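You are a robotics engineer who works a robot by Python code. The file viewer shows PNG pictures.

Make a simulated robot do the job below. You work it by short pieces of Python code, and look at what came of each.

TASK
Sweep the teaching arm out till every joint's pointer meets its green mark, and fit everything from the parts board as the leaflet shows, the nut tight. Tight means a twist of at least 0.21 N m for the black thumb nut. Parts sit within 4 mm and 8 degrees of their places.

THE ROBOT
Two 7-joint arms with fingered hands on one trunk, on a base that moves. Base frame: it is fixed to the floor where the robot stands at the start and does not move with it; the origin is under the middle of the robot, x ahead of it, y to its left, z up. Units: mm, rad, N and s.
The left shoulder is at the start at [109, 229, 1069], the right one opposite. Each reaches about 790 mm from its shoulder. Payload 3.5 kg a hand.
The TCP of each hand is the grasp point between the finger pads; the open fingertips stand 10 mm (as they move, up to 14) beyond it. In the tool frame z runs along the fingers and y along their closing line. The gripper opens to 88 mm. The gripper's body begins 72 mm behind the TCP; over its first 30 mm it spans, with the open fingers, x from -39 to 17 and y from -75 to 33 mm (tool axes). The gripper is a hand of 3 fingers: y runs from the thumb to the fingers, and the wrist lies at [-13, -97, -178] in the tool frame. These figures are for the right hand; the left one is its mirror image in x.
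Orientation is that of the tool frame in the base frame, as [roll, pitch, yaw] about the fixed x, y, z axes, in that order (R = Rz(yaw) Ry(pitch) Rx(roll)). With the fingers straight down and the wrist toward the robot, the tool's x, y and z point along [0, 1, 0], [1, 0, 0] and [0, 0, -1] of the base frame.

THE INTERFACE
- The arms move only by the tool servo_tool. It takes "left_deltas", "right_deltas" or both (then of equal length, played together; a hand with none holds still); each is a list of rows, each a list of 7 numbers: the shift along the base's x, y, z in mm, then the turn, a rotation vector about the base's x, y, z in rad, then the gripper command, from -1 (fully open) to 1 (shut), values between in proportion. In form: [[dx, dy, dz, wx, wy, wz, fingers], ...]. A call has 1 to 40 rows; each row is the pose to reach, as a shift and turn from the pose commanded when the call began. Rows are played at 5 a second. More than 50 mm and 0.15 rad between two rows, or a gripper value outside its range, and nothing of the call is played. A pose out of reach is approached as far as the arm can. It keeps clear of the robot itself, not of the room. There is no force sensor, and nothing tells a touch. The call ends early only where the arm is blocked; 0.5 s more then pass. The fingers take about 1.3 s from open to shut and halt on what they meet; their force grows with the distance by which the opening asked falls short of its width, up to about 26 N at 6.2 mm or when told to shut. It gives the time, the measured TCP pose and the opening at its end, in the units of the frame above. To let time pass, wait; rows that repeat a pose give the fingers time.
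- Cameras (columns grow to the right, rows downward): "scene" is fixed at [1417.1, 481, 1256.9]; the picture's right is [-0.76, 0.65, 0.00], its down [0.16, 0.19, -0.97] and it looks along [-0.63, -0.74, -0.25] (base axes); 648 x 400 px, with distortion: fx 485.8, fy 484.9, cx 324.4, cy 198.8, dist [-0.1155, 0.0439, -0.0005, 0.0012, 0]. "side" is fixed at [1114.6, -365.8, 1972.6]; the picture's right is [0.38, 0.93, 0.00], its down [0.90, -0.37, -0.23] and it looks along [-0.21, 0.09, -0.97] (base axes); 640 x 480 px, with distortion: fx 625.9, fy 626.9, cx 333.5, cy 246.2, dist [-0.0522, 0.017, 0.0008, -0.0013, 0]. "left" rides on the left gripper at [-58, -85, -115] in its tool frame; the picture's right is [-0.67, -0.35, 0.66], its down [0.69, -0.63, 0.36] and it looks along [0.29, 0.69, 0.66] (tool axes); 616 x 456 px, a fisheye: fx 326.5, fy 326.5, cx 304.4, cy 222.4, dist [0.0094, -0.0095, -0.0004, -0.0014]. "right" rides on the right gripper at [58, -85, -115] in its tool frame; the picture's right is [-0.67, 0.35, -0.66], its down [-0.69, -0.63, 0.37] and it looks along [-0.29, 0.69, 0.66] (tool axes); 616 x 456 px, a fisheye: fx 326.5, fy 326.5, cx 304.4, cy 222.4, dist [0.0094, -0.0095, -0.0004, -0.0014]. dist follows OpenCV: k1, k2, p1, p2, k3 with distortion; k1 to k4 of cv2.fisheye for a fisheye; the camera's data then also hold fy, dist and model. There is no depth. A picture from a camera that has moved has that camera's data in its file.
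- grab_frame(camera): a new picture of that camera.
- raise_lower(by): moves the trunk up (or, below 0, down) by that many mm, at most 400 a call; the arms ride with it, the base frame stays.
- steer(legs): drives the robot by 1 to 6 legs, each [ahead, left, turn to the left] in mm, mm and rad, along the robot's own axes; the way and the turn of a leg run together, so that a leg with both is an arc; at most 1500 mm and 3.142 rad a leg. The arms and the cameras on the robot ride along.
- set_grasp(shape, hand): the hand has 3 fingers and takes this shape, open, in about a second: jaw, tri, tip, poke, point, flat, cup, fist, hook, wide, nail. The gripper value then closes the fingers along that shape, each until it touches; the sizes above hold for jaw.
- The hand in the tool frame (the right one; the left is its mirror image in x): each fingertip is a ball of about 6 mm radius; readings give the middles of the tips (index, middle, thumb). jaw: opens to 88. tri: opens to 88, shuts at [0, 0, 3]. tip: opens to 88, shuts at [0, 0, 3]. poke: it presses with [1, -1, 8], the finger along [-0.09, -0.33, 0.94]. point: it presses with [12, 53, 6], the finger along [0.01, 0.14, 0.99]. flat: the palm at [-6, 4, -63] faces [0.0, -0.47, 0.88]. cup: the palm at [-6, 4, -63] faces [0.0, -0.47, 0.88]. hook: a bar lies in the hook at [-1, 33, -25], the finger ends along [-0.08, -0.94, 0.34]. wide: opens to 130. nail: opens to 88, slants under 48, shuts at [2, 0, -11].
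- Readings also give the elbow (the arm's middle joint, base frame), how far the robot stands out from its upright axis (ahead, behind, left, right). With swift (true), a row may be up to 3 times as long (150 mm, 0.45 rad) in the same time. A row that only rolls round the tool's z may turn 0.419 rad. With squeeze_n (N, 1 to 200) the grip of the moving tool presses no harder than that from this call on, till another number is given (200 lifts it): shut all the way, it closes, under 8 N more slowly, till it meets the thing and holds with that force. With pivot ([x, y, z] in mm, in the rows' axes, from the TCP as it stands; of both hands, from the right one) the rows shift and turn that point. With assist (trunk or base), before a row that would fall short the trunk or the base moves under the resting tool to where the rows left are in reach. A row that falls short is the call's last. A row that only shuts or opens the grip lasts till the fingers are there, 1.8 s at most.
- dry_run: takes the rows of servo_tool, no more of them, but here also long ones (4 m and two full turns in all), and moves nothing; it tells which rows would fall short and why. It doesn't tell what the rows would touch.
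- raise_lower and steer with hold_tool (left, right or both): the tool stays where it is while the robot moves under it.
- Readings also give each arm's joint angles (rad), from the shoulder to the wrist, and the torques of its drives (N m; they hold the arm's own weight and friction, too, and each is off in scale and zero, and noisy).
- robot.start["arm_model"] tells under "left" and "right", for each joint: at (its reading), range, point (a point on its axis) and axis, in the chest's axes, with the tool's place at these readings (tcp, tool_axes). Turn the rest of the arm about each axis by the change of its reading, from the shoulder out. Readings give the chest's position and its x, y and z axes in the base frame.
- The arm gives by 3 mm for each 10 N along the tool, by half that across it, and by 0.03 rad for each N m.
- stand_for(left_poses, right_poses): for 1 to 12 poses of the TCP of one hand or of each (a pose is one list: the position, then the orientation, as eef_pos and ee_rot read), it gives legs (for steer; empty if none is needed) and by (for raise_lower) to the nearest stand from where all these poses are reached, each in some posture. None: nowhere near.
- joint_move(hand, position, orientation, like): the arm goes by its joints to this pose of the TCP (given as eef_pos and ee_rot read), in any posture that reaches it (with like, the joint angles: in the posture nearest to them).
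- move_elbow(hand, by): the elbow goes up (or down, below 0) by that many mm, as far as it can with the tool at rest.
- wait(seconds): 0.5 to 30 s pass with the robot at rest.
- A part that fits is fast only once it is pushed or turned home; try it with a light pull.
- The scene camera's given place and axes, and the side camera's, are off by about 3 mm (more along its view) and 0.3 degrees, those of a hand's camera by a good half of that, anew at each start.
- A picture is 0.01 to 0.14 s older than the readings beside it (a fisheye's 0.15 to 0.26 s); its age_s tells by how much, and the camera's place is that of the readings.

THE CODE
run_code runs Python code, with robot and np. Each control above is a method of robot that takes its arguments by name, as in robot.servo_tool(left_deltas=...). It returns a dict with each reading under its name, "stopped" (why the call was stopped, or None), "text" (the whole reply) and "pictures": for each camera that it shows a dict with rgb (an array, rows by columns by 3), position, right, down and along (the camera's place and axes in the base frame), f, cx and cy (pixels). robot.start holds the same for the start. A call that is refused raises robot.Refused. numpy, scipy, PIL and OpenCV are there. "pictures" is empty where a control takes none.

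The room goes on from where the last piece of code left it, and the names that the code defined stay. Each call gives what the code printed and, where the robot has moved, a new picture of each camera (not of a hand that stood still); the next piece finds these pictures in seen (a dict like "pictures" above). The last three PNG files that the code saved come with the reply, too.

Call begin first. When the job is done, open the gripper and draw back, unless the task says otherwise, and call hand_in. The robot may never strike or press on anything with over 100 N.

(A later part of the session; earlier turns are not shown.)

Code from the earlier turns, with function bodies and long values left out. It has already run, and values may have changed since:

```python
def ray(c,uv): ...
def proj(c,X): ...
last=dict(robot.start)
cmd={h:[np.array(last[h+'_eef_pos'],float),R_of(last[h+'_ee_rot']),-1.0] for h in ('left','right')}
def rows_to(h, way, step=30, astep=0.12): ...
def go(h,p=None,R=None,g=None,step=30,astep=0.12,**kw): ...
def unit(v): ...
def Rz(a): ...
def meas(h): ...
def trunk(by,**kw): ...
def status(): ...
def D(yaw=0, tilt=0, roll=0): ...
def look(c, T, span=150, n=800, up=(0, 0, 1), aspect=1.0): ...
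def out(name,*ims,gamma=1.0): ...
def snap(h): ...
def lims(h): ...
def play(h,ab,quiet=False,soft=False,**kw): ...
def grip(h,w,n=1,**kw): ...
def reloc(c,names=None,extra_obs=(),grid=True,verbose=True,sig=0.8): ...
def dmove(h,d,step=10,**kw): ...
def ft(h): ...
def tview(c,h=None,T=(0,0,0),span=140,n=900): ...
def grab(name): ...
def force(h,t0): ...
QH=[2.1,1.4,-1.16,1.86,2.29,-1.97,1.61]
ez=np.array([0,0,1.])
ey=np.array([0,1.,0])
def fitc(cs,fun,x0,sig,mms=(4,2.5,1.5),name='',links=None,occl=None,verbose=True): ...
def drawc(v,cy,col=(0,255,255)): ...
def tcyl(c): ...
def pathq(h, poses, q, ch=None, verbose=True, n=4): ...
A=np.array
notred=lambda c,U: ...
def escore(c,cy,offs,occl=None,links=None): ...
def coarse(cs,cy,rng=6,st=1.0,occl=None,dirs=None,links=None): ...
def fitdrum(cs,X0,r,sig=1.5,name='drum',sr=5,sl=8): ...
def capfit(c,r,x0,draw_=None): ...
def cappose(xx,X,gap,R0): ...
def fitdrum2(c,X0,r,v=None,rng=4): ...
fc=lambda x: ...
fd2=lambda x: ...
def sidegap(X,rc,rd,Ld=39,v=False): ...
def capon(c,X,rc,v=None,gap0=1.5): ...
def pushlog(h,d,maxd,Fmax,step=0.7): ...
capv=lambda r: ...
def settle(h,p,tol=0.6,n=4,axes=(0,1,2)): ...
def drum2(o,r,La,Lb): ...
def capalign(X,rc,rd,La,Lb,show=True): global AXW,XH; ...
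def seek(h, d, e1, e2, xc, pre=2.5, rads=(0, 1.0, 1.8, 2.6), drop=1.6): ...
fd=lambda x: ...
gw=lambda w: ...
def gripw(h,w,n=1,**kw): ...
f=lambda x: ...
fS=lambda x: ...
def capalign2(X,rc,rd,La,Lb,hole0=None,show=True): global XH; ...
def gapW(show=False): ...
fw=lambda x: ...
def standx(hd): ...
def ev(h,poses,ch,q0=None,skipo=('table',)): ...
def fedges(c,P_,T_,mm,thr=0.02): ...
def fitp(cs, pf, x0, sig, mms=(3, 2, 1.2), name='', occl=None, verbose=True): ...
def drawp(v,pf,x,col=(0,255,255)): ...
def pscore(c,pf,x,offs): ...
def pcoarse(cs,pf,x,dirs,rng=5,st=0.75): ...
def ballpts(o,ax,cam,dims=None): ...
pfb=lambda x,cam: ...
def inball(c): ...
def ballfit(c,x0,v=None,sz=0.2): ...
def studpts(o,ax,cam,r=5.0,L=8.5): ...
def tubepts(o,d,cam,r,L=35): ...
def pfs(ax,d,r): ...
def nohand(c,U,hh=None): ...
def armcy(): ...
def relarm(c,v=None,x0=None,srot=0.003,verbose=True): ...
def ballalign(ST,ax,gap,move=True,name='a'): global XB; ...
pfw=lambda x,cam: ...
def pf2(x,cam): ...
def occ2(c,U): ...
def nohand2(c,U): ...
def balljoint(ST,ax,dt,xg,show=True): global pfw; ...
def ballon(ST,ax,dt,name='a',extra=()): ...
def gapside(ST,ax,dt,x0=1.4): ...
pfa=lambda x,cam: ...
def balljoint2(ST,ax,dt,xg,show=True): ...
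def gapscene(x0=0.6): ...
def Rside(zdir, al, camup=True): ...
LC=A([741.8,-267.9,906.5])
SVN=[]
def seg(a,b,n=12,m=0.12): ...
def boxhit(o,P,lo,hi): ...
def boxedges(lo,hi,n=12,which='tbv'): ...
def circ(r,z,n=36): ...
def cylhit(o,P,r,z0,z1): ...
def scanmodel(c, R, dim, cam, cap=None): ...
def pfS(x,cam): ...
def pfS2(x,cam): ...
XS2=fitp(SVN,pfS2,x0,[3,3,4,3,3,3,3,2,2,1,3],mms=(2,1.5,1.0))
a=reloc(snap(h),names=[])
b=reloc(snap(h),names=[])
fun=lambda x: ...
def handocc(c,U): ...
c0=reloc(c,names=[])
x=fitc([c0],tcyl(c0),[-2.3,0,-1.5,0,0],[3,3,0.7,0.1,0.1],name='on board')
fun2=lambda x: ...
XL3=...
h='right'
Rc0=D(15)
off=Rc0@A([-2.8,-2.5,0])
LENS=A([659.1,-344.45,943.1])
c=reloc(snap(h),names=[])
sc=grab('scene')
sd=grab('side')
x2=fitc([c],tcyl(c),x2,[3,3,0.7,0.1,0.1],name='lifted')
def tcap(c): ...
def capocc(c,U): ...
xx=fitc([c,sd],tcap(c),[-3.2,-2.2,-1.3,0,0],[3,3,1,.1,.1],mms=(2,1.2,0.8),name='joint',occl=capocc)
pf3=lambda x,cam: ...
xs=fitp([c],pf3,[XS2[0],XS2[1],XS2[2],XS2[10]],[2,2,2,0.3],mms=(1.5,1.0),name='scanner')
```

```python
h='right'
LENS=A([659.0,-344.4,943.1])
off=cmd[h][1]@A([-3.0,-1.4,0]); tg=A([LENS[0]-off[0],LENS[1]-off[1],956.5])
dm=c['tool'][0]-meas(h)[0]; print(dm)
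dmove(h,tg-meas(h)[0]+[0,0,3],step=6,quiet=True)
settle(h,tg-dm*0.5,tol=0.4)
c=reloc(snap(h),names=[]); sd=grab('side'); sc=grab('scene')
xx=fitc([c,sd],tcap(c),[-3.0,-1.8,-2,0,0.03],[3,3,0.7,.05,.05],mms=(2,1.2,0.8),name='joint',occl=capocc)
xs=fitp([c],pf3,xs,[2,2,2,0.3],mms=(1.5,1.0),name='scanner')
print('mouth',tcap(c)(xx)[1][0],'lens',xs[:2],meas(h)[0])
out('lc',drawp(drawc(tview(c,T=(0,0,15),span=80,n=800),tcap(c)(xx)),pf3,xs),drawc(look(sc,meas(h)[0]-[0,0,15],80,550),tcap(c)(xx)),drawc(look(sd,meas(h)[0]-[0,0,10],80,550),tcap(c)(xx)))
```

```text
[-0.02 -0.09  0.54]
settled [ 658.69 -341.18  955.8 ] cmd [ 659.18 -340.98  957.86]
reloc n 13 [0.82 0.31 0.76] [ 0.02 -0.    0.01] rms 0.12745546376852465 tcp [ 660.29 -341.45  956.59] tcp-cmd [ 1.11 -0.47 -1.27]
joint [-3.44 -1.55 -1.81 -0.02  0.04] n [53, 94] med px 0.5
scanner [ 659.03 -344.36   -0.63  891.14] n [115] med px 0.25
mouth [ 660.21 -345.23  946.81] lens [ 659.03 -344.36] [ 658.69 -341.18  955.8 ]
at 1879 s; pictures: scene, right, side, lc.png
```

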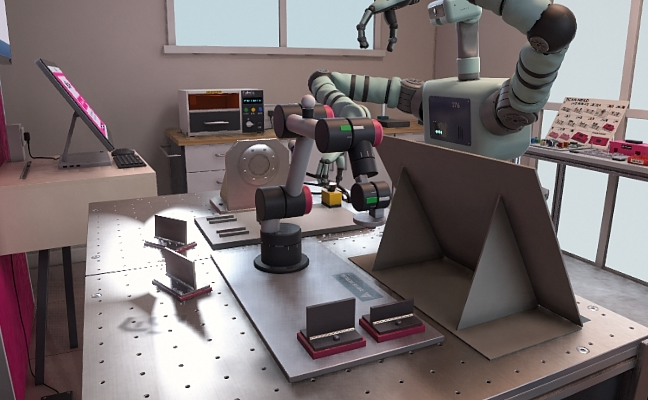

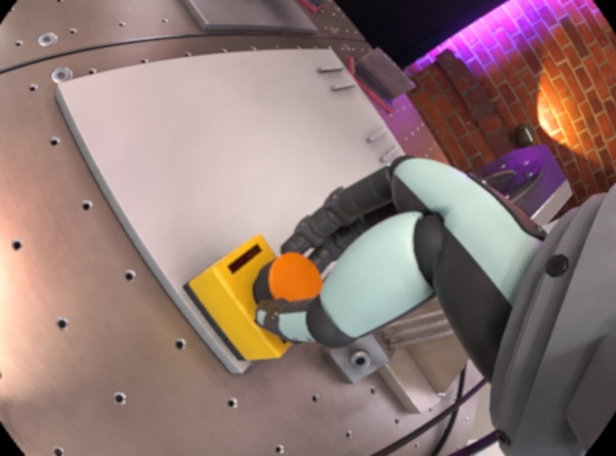

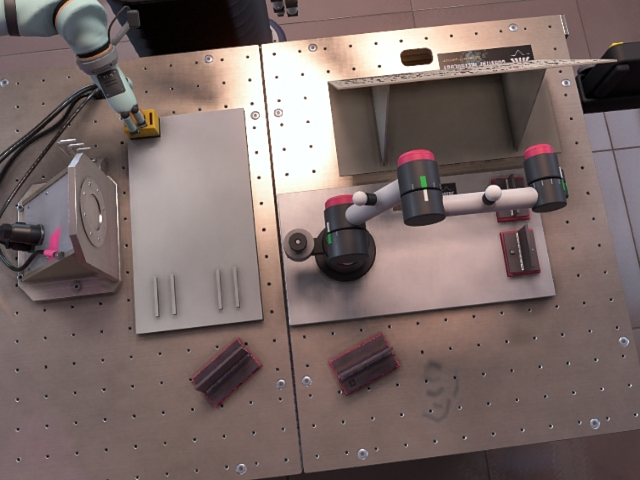

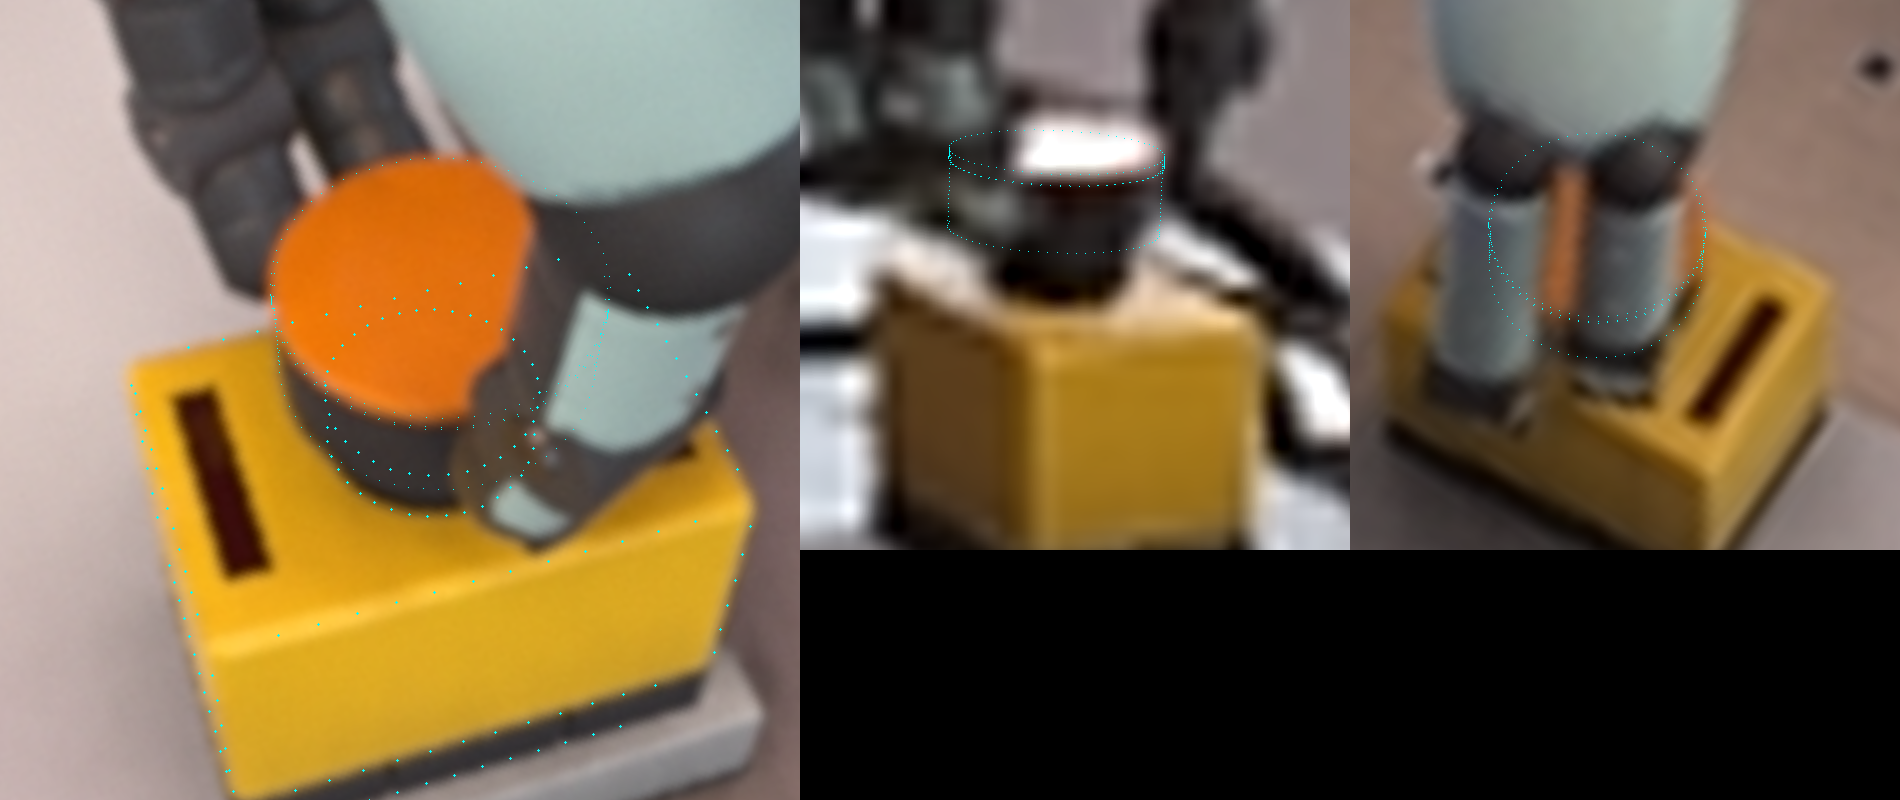

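```python
h='right'
dmove(h,[-0.9,0.6,-1],quiet=True)
t0=pushlog(h,-ez,12,7,step=0.8)
print(force(h,t0)); ft(h)
c=reloc(snap(h),names=[]); sd=grab('side'); sc=grab('scene')
xx=fitc([c,sd],tcap(c),[-3.0,-1.8,-2,0,0.03],[3,3,1.5,.05,.05],mms=(2,1.2,0.8),name='joint',occl=capocc)
xs=fitp([c],pf3,xs,[2,2,2,0.3],mms=(1.5,1.0),name='scanner')
print('mouth',tcap(c)(xx)[1][0],'lens',xs[:2],meas(h)[0])
out('lc',drawc(tview(c,T=(0,0,15),span=80,n=800),tcap(c)(xx)),look(sc,meas(h)[0]-[0,0,15],80,550),look(sd,meas(h)[0]-[0,0,10],80,550))
```

```text
[(0.8, -0.7, 0.3), (1.6, -0.4, 2.3), (2.4, 0.5, 2.9), (3.2, 0.1, 3.1), (4.0, 0.6, 3.6), (4.8, 0.2, 5.4), (5.6, 1.2, 5.7), (6.4, -0.4, 7.8), (7.2, -0.6, 7.8), (8.0, 0.8, 8.2), (8.8, 1.8, 8.6), (9.6, 3.6, 8.8), (10.4, 2.0, 9.1), (11.2, 6.2, 8.3), (12.0, 9.4, 8.5)] at [ 658.06 -340.42  947.1 ]
[-0.11  0.24 -9.39]
right tips [[6.4, 15.0, 2.6], [-9.2, 19.2, 3.1], [-0.4, -19.9, 1.9]] w 23.4 tq [7.81, 2.04, 2.56, 0.48, 0.55, 0.08, -0.07]
reloc n 12 [0.59 0.24 0.59] [ 0.01  0.   -0.05] rms 0.13370774440075112 tcp [ 658.93 -340.34  947.35] tcp-cmd [0.65 0.04 2.49]
joint [-3.34 -1.11 -3.24 -0.02  0.03] n [52, 97] med px 0.46
scanner [ 658.99 -344.59   -0.15  890.83] n [108] med px 0.17
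mouth [ 659.1  -344.01  938.99] lens [ 658.99 -344.59] [ 658.06 -340.42  947.1 ]
at 1886 s; pictures: scene, right, side, lc.png
```

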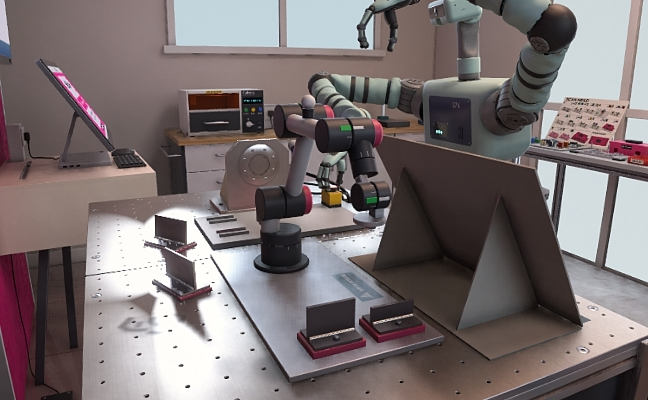

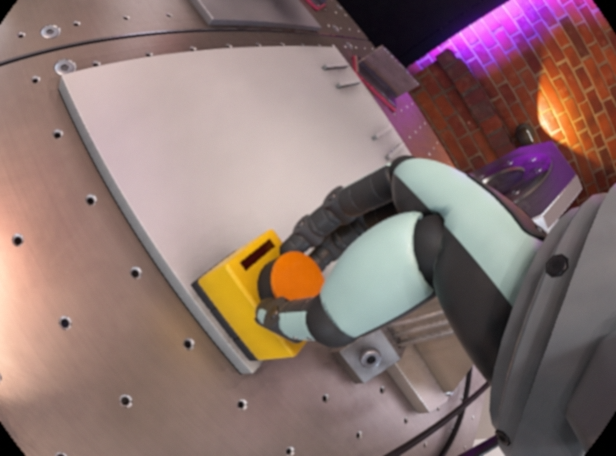

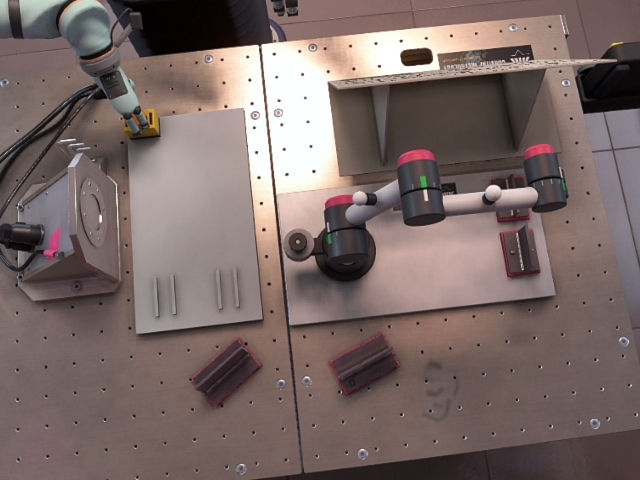

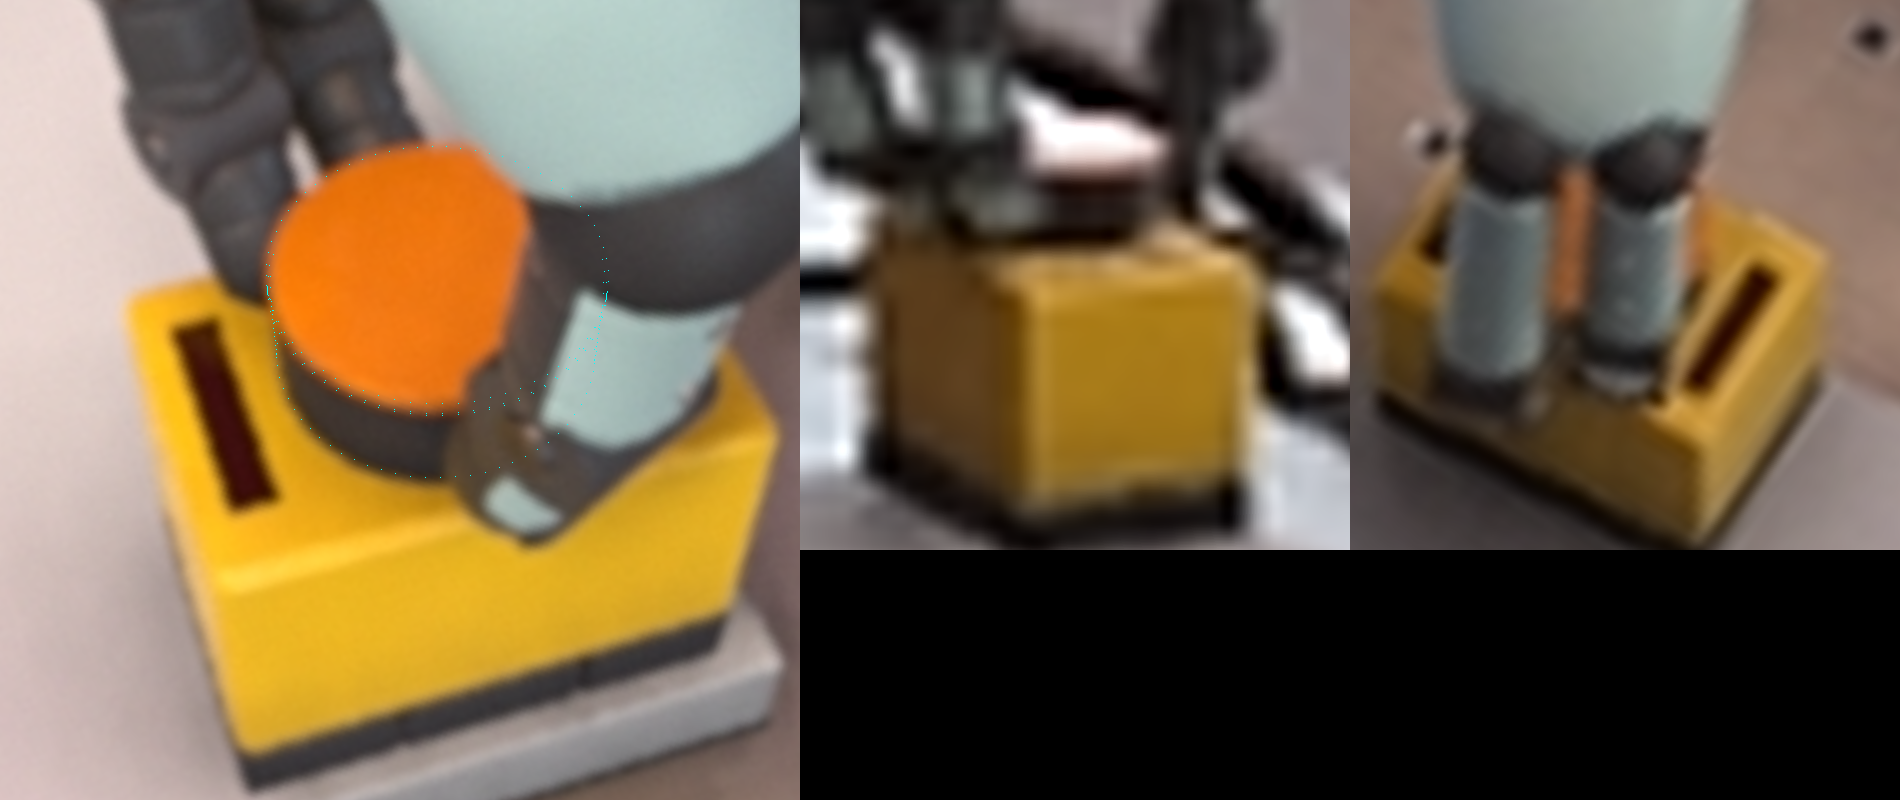

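```python
h='right'
dmove(h,[0,0,2.5],quiet=True)
grip(h,44,n=2)
dmove(h,[0,0,30],step=8)
def capon(cs,name='cap'):
    fun=lambda x:[(A([x[0],x[1],x[2]-1.7]),A([x[0],x[1],x[2]]),15.66),(A([x[0],x[1],x[2]-11.6]),A([x[0],x[1],x[2]-1.7]),15.44)]
    return fun,fitc(cs,fun,[659,-344.5,949.5],[0.15,0.15,3],mms=(2.5,1.5,1.0),name=name)
c1=reloc(snap(h),names=[])
xs=fitp([c1],pf3,xs,[2,2,2,0.1],mms=(1.5,1.0),name='scanner')
f_,x_=capon([c1])
out('lc',drawc(look(c1,A([659,-344.5,935]),span=80,n=800),f_(x_)))
CB=c1
```

```text
right at [ 658.57 -339.65  945.2 ] err [ 0.3   0.72 -2.16] rerr [ 0.2   0.15 -0.01] w 44.6 t 1888.6
right at [ 657.56 -339.73  976.7 ] err [-0.72  0.64 -0.66] rerr [ 0.2   0.15 -0.01] w 44.2 t 1889.8
reloc n 14 [ 0.94 -0.36  0.4 ] [-0.06 -0.01 -0.05] rms 0.14951133561167437 tcp [ 658.24 -340.05  977.55] tcp-cmd [-0.04  0.32  0.19]
scanner [ 658.94 -344.42   -0.54  890.82] n [112] med px 0.22
cap [ 654.63 -343.44  955.86] n [92] med px 0.35
at 1890 s; pictures: scene, right, side, lc.png
```

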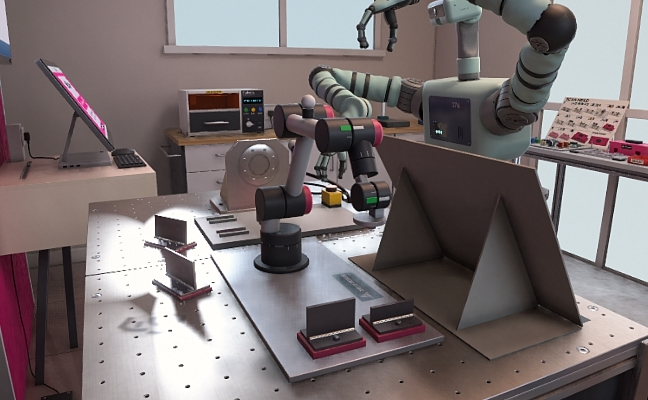

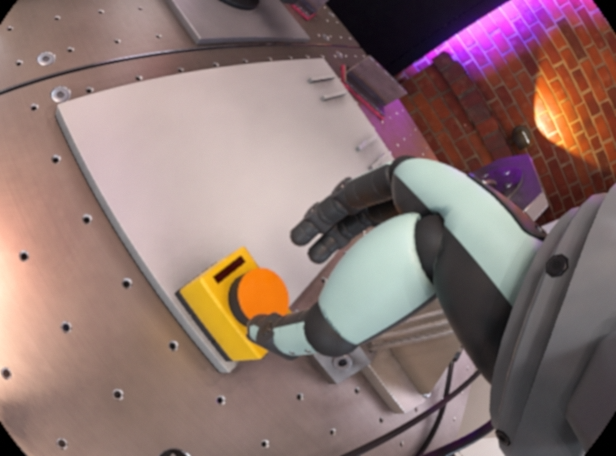

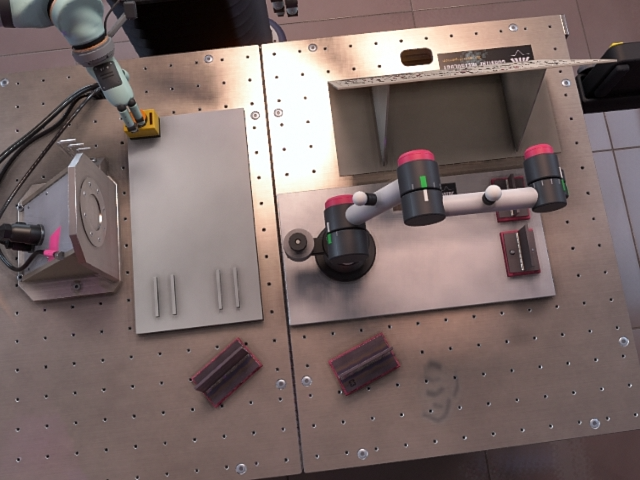

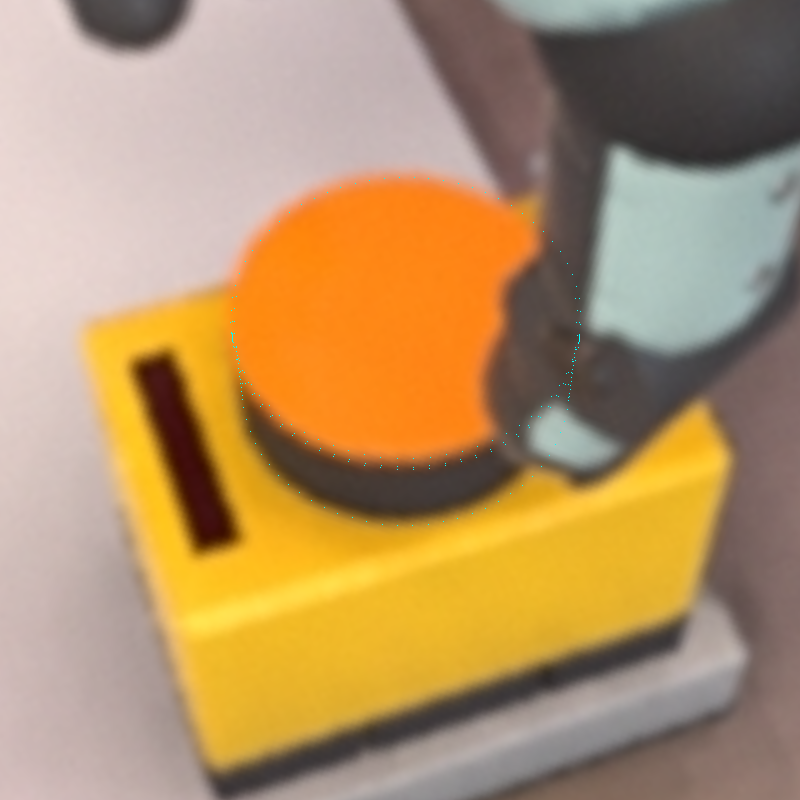

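```python
def capon(cs,name='cap',xy=(659.0,-344.45)):
    fun=lambda x:[(A([*xy,x[0]-1.7]),A([*xy,x[0]]),15.66+x[1]),(A([*xy,x[0]-11.6]),A([*xy,x[0]-1.7]),15.44+x[1])]
    return fun,fitc(cs,fun,[949.5,0],[3,0.5],mms=(2.5,1.5,1.0),name=name)
f_,x_=capon([CB]); 
h='right'
grip(h,0,n=2,squeeze_n=12); ft(h)
off=cmd[h][1]@A([-1.3,1.0,0]); tg=A([659.0-off[0],-344.45-off[1],962.5])
dmove(h,tg-meas(h)[0]+[0,0,2],step=6,quiet=True); settle(h,tg,tol=0.7)
t0=pushlog(h,-ez,12,18,step=0.7)
ft(h)
dmove(h,[0,0,22],step=6); grip(h,44); 
go(h,CB['cmd'][0],CB['cmd'][1])
c1=reloc(snap(h),names=[])
xs=fitp([c1],pf3,xs,[2,2,2,0.1],mms=(1.5,1.0),name='scanner')
f_,x2_=capon([c1],xy=xs[:2])
out('lc',drawc(look(CB,A([659,-344.5,935]),span=80,n=800),f_(x_)),drawc(look(c1,A([659,-344.5,935]),span=80,n=800),f_(x2_)))
```

```text
cap [949.9   0.5] n [84] med px 0.36
right at [ 657.78 -339.78  976.4 ] err [-0.5   0.6  -0.96] rerr [ 0.2   0.15 -0.01] w 0.2 t 1893.0
right tips [[5.5, 2.6, 3.3], [-8.6, 1.0, 2.4], [-1.3, -3.9, 2.0]] w 0.2 tq [11.61, 3.59, 5.96, -0.08, -0.31, -0.12, -0.03]
settled [ 657.59 -343.15  963.  ] cmd [ 657.48 -344.22  963.36]
[(0.7, 0.1, 1.6), (1.4, 0.5, 2.5), (2.1, 4.3, 2.7), (2.8, 4.6, 2.8), (3.5, 5.5, 3.0), (4.2, 4.6, 2.8), (4.9, 7.4, 3.1), (5.6, 7.8, 3.3), (6.3, 6.9, 3.3), (7.0, 10.0, 4.2), (7.7, 13.4, 4.5), (8.4, 13.9, 4.6), (9.1, 16.4, 4.7), (9.8, 18.8, 4.7)] at [ 658.12 -343.53  958.3 ]
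right tips [[3.2, -1.7, 1.7], [-9.2, 2.3, 2.1], [-3.8, -2.0, 1.5]] w 0.2 tq [4.01, 1.25, -0.97, 0.86, 1.6, 0.41, -0.14]
right at [ 658.4 -344.9  973.5] err [ 0.92 -0.68 -2.06] rerr [ 0.03  0.1  -0.01] w 0.2 t 1902.5
right at [ 658.37 -344.8   973.4 ] err [ 0.89 -0.58 -2.16] rerr [ 0.14  0.13 -0.01] w 42.5 t 1903.7
right at [ 659.34 -340.89  976.6 ] err [ 1.06 -0.51 -0.76] rerr [ 0.03  0.1  -0.01] w 42.7 t 1904.3
reloc n 14 [-0.06  0.72  0.06] [ 0.04  0.   -0.01] rms 0.1057506358386625 tcp [ 659.17 -340.4   976.64] tcp-cmd [ 0.89 -0.03 -0.72]
scanner [ 658.84 -344.42   -0.7   890.81] n [111] med px 0.23
cap [950.11   0.46] n [95] med px 0.17
at 1905 s; pictures: scene, side, lc.png
```

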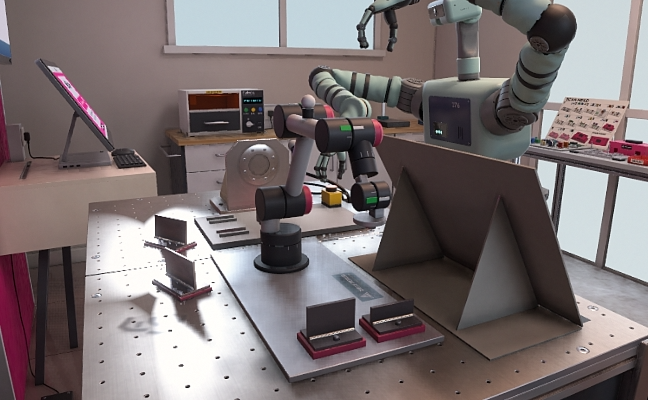

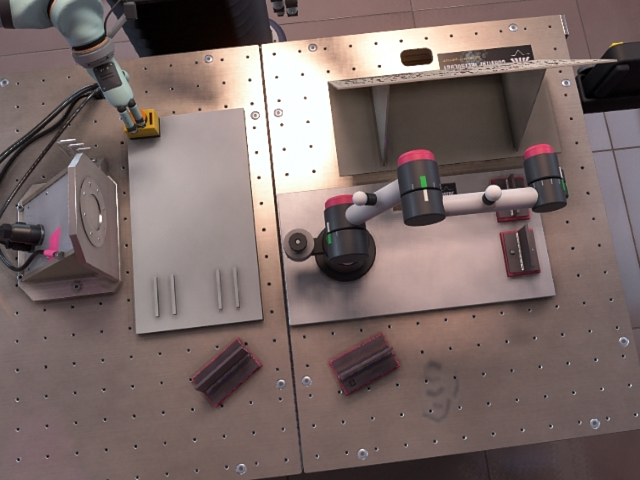

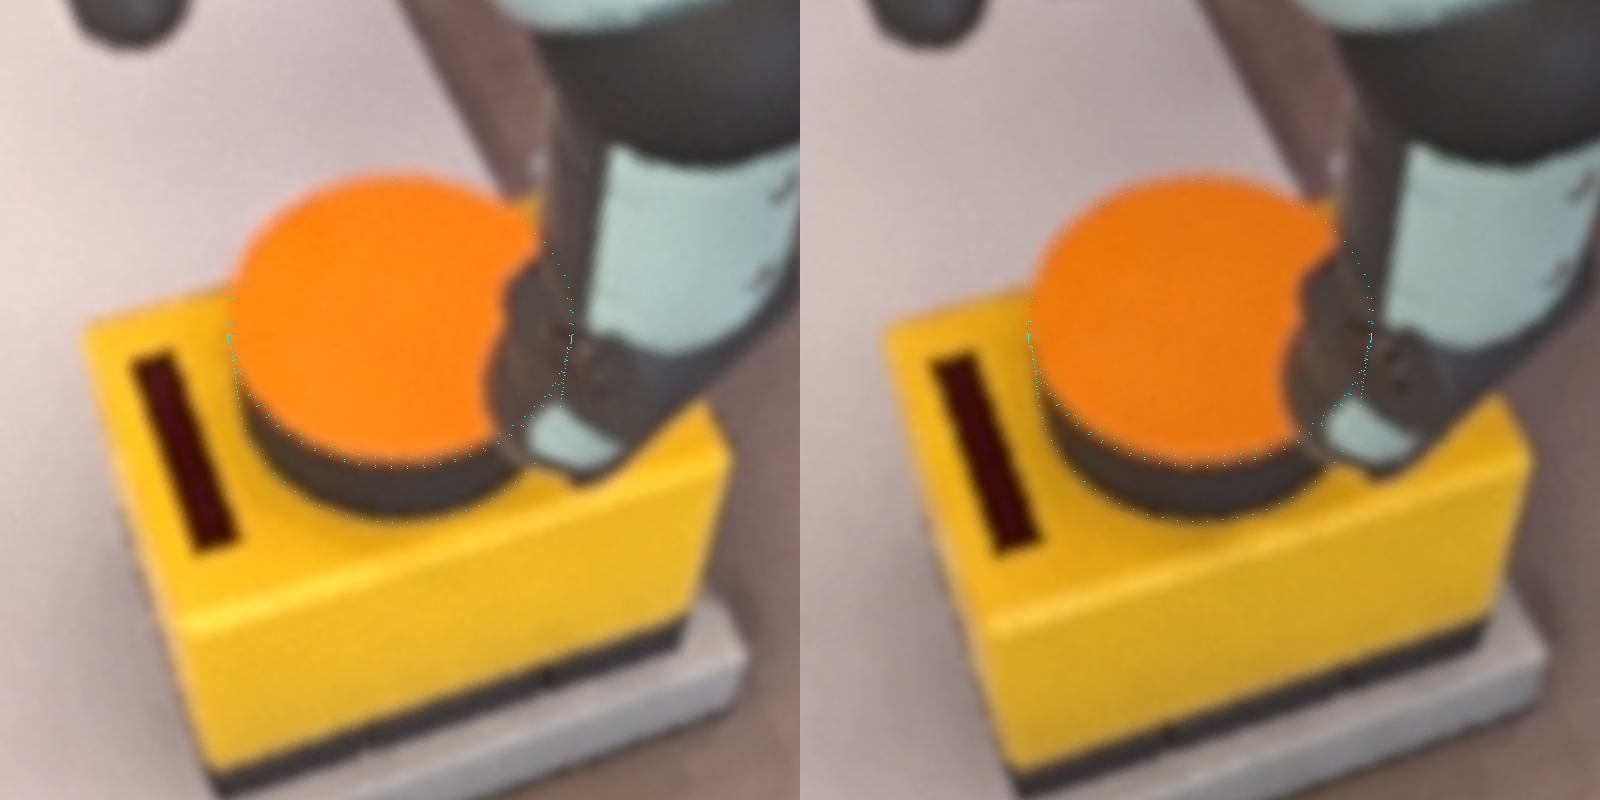

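```python
h='right'
off=cmd[h][1]@A([-3.0,-1.4,0]); tg=A([658.9-off[0],-344.45-off[1],948.3])
dmove(h,tg-meas(h)[0]+[0,0,4],step=7,quiet=True); settle(h,tg,tol=0.6)
grip(h,0,n=2,squeeze_n=7); ft(h)
ca=reloc(snap(h),names=[]); xa=fitp([ca],pf3,xs,[2,2,2,0.1],mms=(1.5,1.0),name='scanner')
t0=pushlog(h,ez,6.5,4.5,step=1.3)
cb=reloc(snap(h),names=[]); sc=grab('scene')
out('lc',tview(ca,T=(0,0,25),span=100,n=650),tview(cb,T=(0,0,25),span=100,n=650),look(sc,A([659,-344,925]),100,550))
```

```text
settled [ 658.61 -341.62  947.3 ] cmd [ 658.79 -341.52  949.14]
right at [ 658.68 -341.49  947.  ] err [-0.11  0.02 -2.14] rerr [ 0.14  0.13 -0.01] w 27.4 t 1909.7
right tips [[5.2, 18.2, 2.6], [-9.5, 17.8, 3.1], [0.1, -19.9, 1.3]] w 27.4 tq [11.81, 3.52, 5.91, -0.11, -0.35, -0.09, -0.04]
reloc n 12 [ 0.65 -0.23  0.53] [0.01 0.01 0.  ] rms 0.15209284753478713 tcp [ 659.41 -341.77  947.62] tcp-cmd [ 0.62 -0.25 -1.52]
scanner [ 658.98 -344.69   -0.83  890.75] n [111] med px 0.19
[(1.3, 0.9, 0.6), (2.6, 2.0, 4.1), (3.9, 1.6, 5.2), (5.2, 0.7, 6.3), (6.5, 2.1, 6.5)] at [ 658.95 -341.73  953.5 ]
reloc n 13 [ 0.14 -0.13  0.25] [ 0.02  0.01 -0.02] rms 0.12922511416796995 tcp [ 659.04 -341.72  954.37] tcp-cmd [ 0.25 -0.21 -1.27]
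at 1914 s; pictures: scene, right, side, lc.png
```

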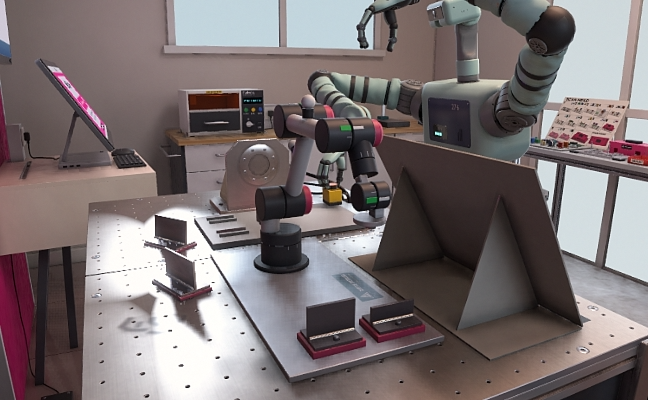

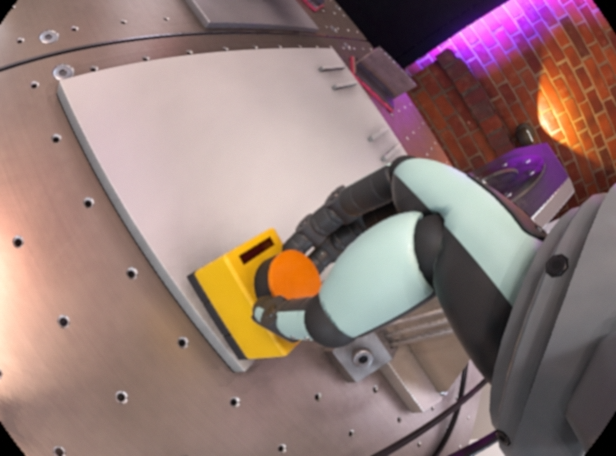

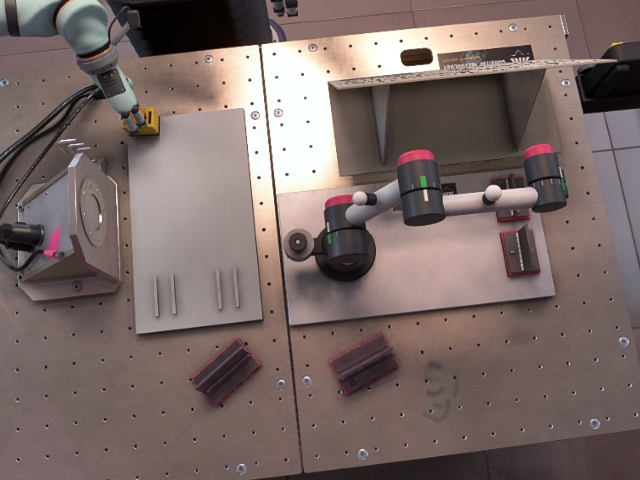

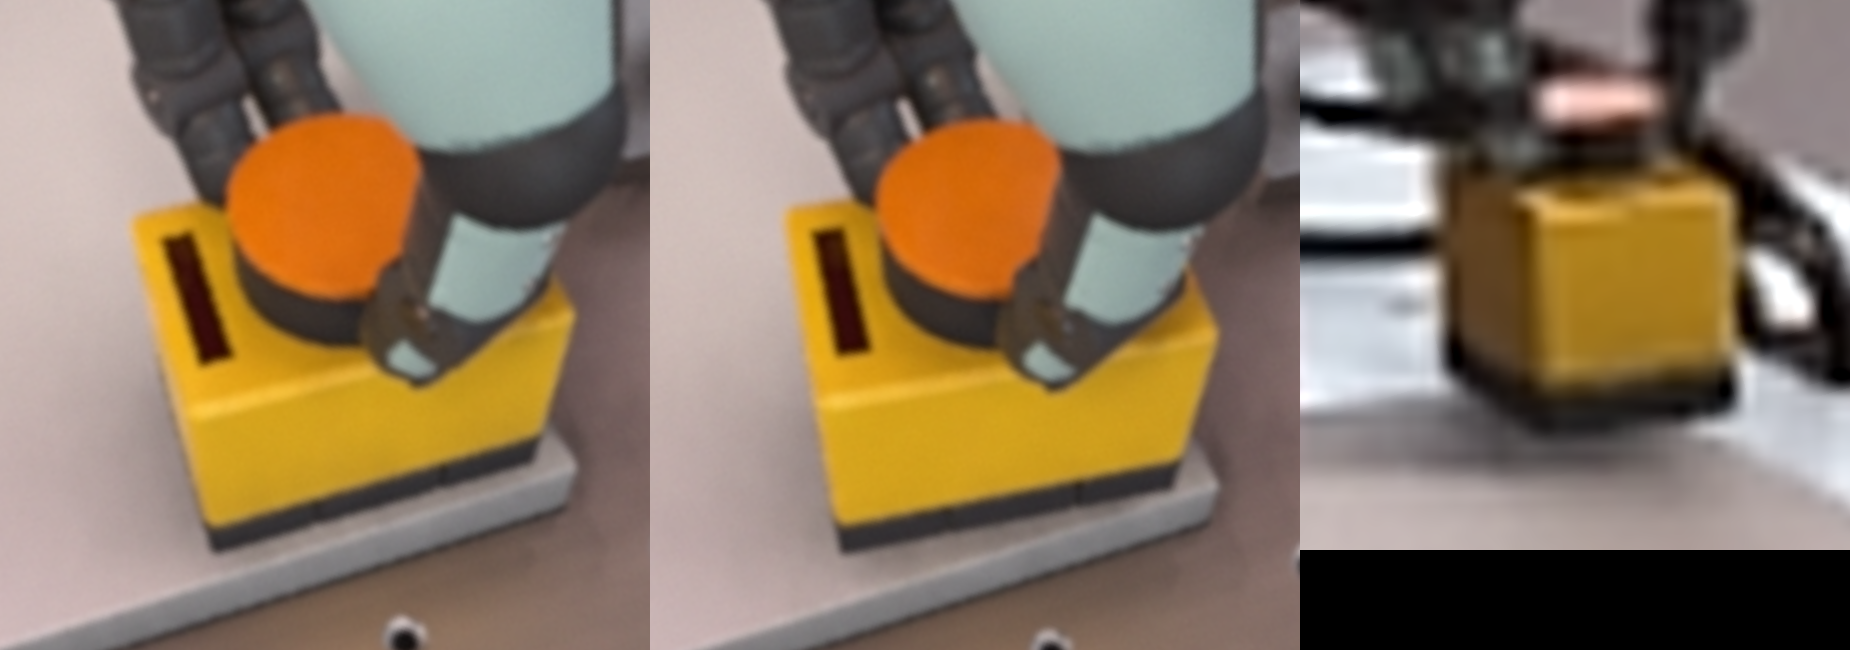

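```python
h='right'
t0=pushlog(h,-ez,9.5,4,step=0.8)
dmove(h,[0,0,1.2],quiet=True)
grip(h,46,n=2)
dmove(h,[0,0,45],step=9)
c1=reloc(snap(h),names=[]); sd=grab('side')
pf4=lambda x,cam: scanmodel(A([x[0],x[1],x[3]]),Rz(np.radians(x[2])),XS2[3:10],cam,cap=(15.9,13.5))
xs=fitp([c1],pf4,xs+[0,0,-3,0],[3,3,6,0.02],mms=(3,2,1.0),name='scanner')
f_,x2_=capon([c1],xy=xs[:2])
out('lc',drawp(look(c1,A([659,-344.5,925]),span=100,n=800),pf4,xs))
```

```text
[(0.8, 0.4, 0.0), (1.6, 2.1, 1.9), (2.4, 1.0, 1.9), (3.2, 2.4, 2.6), (4.0, 2.2, 2.6), (4.8, 2.3, 4.1), (5.6, 1.1, 4.7), (6.4, 3.2, 6.8), (7.2, 4.4, 7.0)] at [ 658.36 -340.75  946.5 ]
right at [ 658.68 -341.49  947.9 ] err [-0.11  0.02 -1.74] rerr [ 0.14  0.13 -0.01] w 46.5 t 1920.0
right at [ 659.05 -341.7   995.  ] err [ 0.26 -0.18  0.36] rerr [ 0.03  0.1  -0.01] w 46.5 t 1921.5
reloc n 19 [-0.23  0.26  0.67] [-0.01  0.   -0.02] rms 0.2017616406524482 tcp [ 658.62 -341.92  994.54] tcp-cmd [-0.17 -0.4  -0.1 ]
scanner [ 655.84 -345.48   -2.9   890.81] n [141] med px 0.23
cap [949.94   0.34] n [92] med px 0.19
at 1922 s; pictures: scene, right, side, lc.png
```

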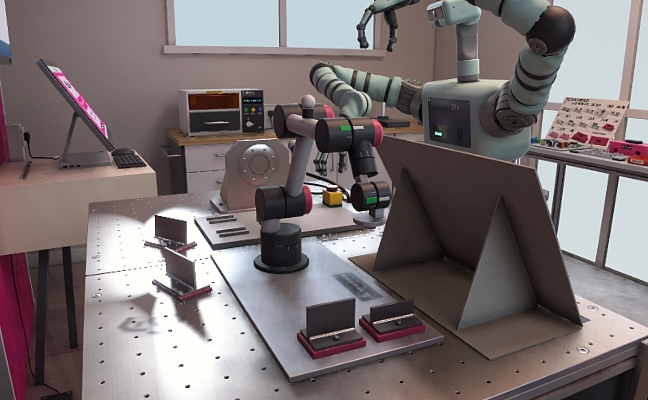

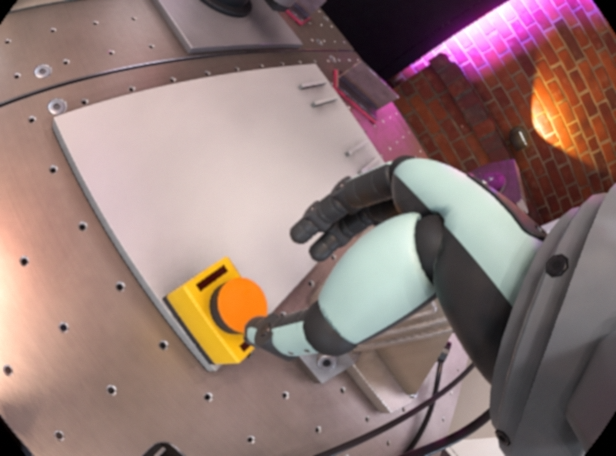

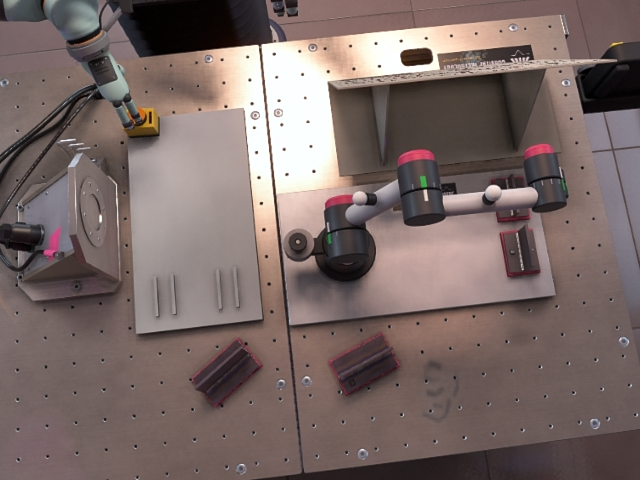

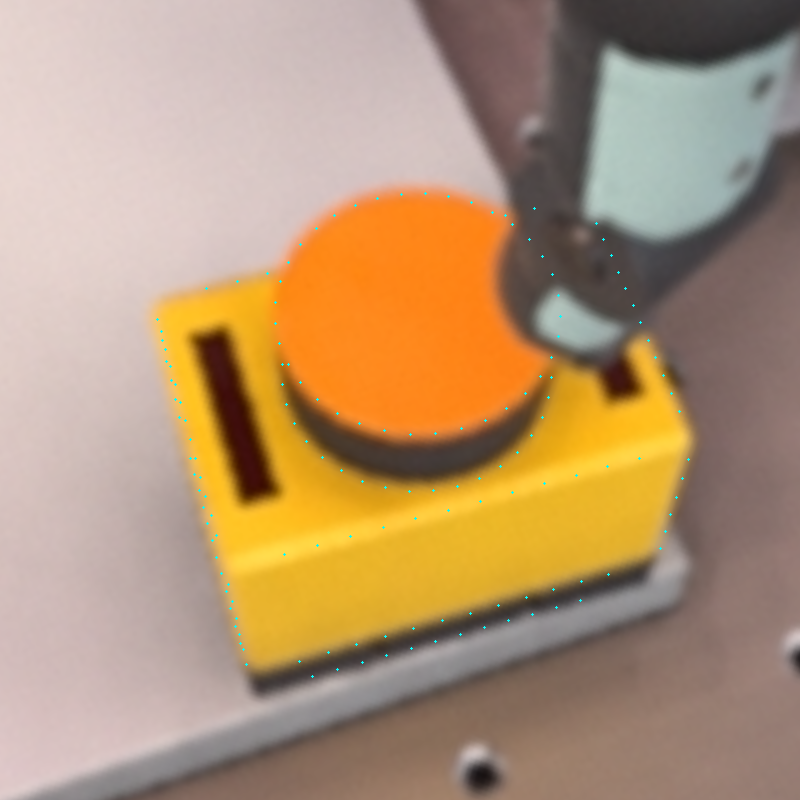

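```python
def pf5(x,cam): return scanmodel(A([x[0],x[1],x[10]]),Rz(np.radians(x[2])),[x[3],x[4],x[5]-x[10],x[6]-x[10],15.9,13.5,x[9]],cam)
XS3=fitp([CB,c,ca],pf5,[659,-344.5,-0.5,37,55.6,903,936.4,0,0,0.5,895],[1,1,1,1,1,2,1,1,1,1,2],mms=(1.5,1.0,0.8))
out('lc',*[drawp(look(v,A([659,-344.5,915]),span=80,n=640),pf5,XS3) for v in [CB,c,ca]])
```

```text
[ 659.47 -344.85   -0.73   35.53   55.87  901.44  936.39    0.     -0.      0.45  892.08] n [147, 137, 143] med px 0.24
at 1922 s; pictures: lc.png
```

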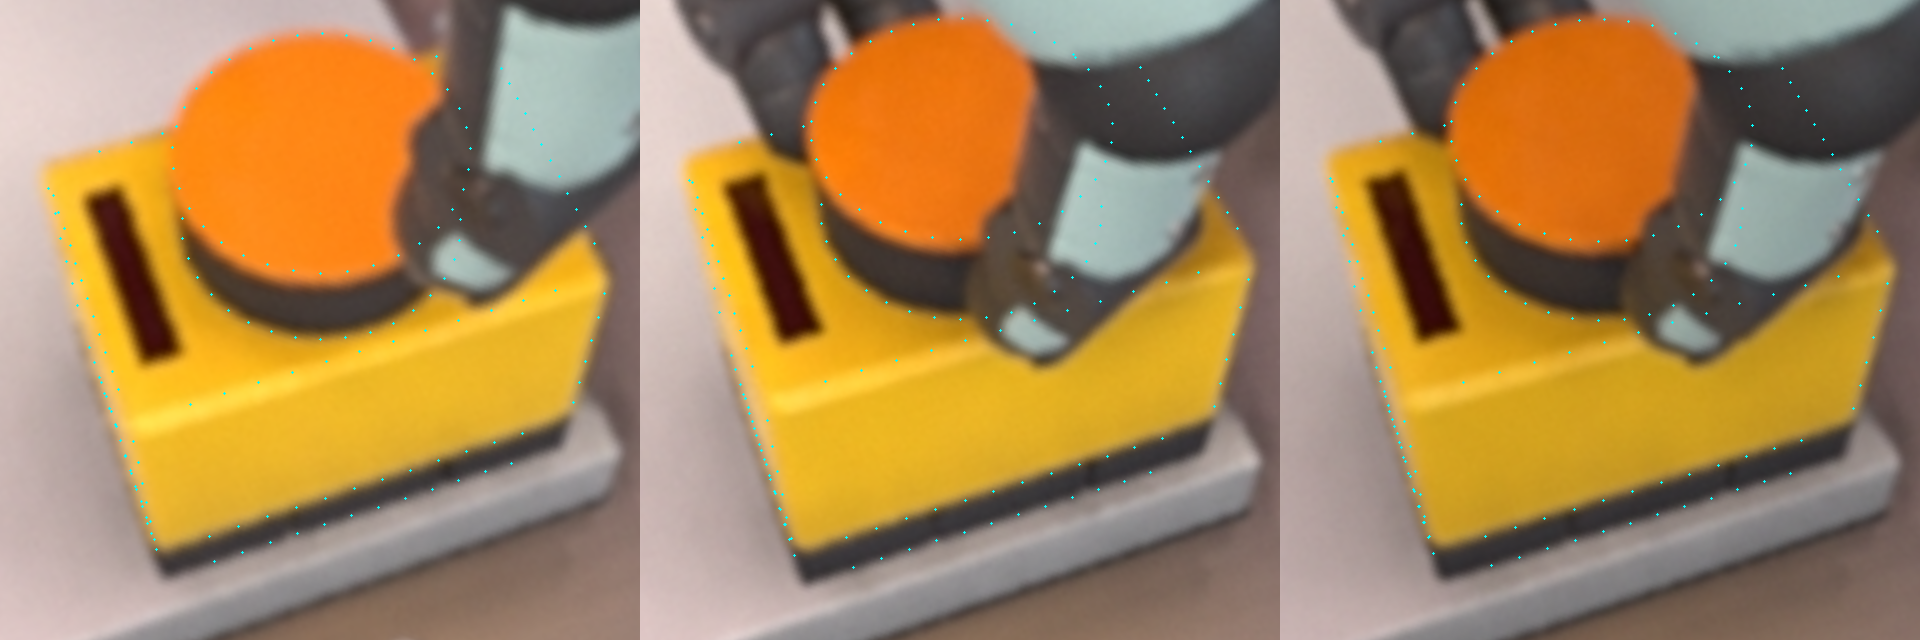

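```python
h='right'
go(h,A([655,-380,1120]),D(10,5),step=35)
trunk(30)
print(QH)
SCc=A([655.8,-345.5,920.5]); zd=Rz(np.radians(-2.9))@(-ey)
Rg=Rside(zd,20,True); print(Rg.round(2))
pre=SCc-zd*75+[0,0,35]
status()
for poses in ([(A([670,-150,1150]),D(-45,35)),(pre+[0,0,70],Rg),(pre,Rg),(SCc,Rg)],[(A([670,-150,1150]),D(0,5,-35)),(pre+[0,0,70],Rg),(pre,Rg),(SCc,Rg)]):
    print('--'); pathq('left',poses,last['left_joint angles'])
print(lims('left').T)
```

```text
right at [ 656.63 -379.2  1118.9 ] err [ 1.63  0.8  -1.1 ] rerr [0.24 0.31 0.  ] w 46.5 t 1923.3
chest [ 215.53 -277.18 1203.4 ] [-278.0, 176.0]
[2.1, 1.4, -1.16, 1.86, 2.29, -1.97, 1.61]
[[ 0.02  1.   -0.05]
 [ 0.34 -0.05 -0.94]
 [-0.94  0.   -0.34]]
left [ 694.63  -57.29 1345.1 ] w 49.5 jaw elbow [ 430.07  155.09 1379.3 ] q [2.1, 1.342, -1.197, 1.747, 2.213, -1.908, 1.515]
right [ 656.34 -380.01 1147.9 ] w 46.5 jaw elbow [ 480.06 -690.65 1341.6 ] q [1.902, 1.182, -1.396, 2.26, 1.686, -1.529, 1.878]
base [ 211.39 -276.49    0.19] chest [ 215.53 -277.18 1203.4 ] [-278.0, 176.0]
--
   [ 670 -150 1150] err 0.0 m 0.17 [ 1.2  1.5 -1.   2.3  1.  -0.5  1. ] elb [ 401.  232. 1246.] [(126, 'wrist', 'leaflet'), (135, 'thumb', 'leaflet'), (141, 'fingers', 'leaflet')]
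   [ 660. -271. 1026.] err 0.0 m 0.18 [ 0.6  0.8 -0.8  2.1  0.8 -0.6  1.9] elb [ 428.  150. 1030.] [(88, 'fore', 'leaflet'), (89, 'fore', 'sup1'), (101, 'wrist', 'leaflet')]
   [ 660. -271.  956.] err 0.0 m 0.44 [ 0.5  0.8 -0.8  2.   0.7 -0.4  1.7] elb [ 407.  141. 1004.] [(57, 'fingers', 'table'), (61, 'wrist', 'table'), (62, 'fore', 'leaflet')]
   [ 656. -346.  920.] err 0.0 m 0.57 [ 0.5  0.5 -0.9  1.8  0.5 -0.5  1.7] elb [406.  68. 957.] [(22, 'fingers', 'table'), (26, 'wrist', 'table'), (29, 'thumb', 'table')]
--
   [ 670 -150 1150] err 0.0 m 0.22 [ 1.5  1.5 -1.1  2.3  1.4 -0.9  1.9] elb [ 424.  214. 1279.] [(112, 'palm', 'leaflet'), (121, 'fingers', 'leaflet'), (131, 'wrist', 'leaflet')]
   [ 660. -271. 1026.] err 0.0 m 0.21 [ 0.8  0.9 -1.   2.1  0.5 -0.5  2.2] elb [ 449.  165. 1073.] [(85, 'fore', 'sup1'), (87, 'fore', 'leaflet'), (101, 'wrist', 'leaflet')]
   [ 660. -271.  956.] err 0.0 m 0.43 [ 0.6  0.8 -1.   2.   0.4 -0.3  2.1] elb [ 427.  152. 1031.] [(57, 'fingers', 'table'), (61, 'fore', 'leaflet'), (61, 'wrist', 'table')]
   [ 656. -346.  920.] err 0.0 m 0.57 [ 0.6  0.6 -1.   1.8  0.3 -0.4  2. ] elb [430.  83. 980.] [(22, 'fingers', 'table'), (26, 'wrist', 'table'), (29, 'thumb', 'table')]
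[[-1.15 -0.4  -2.57  0.03 -2.86 -2.86 -3.  ]
 [ 2.97  2.57  2.57  2.51  2.86  2.86  3.  ]]
at 1924 s; pictures: scene, right, left, side
```

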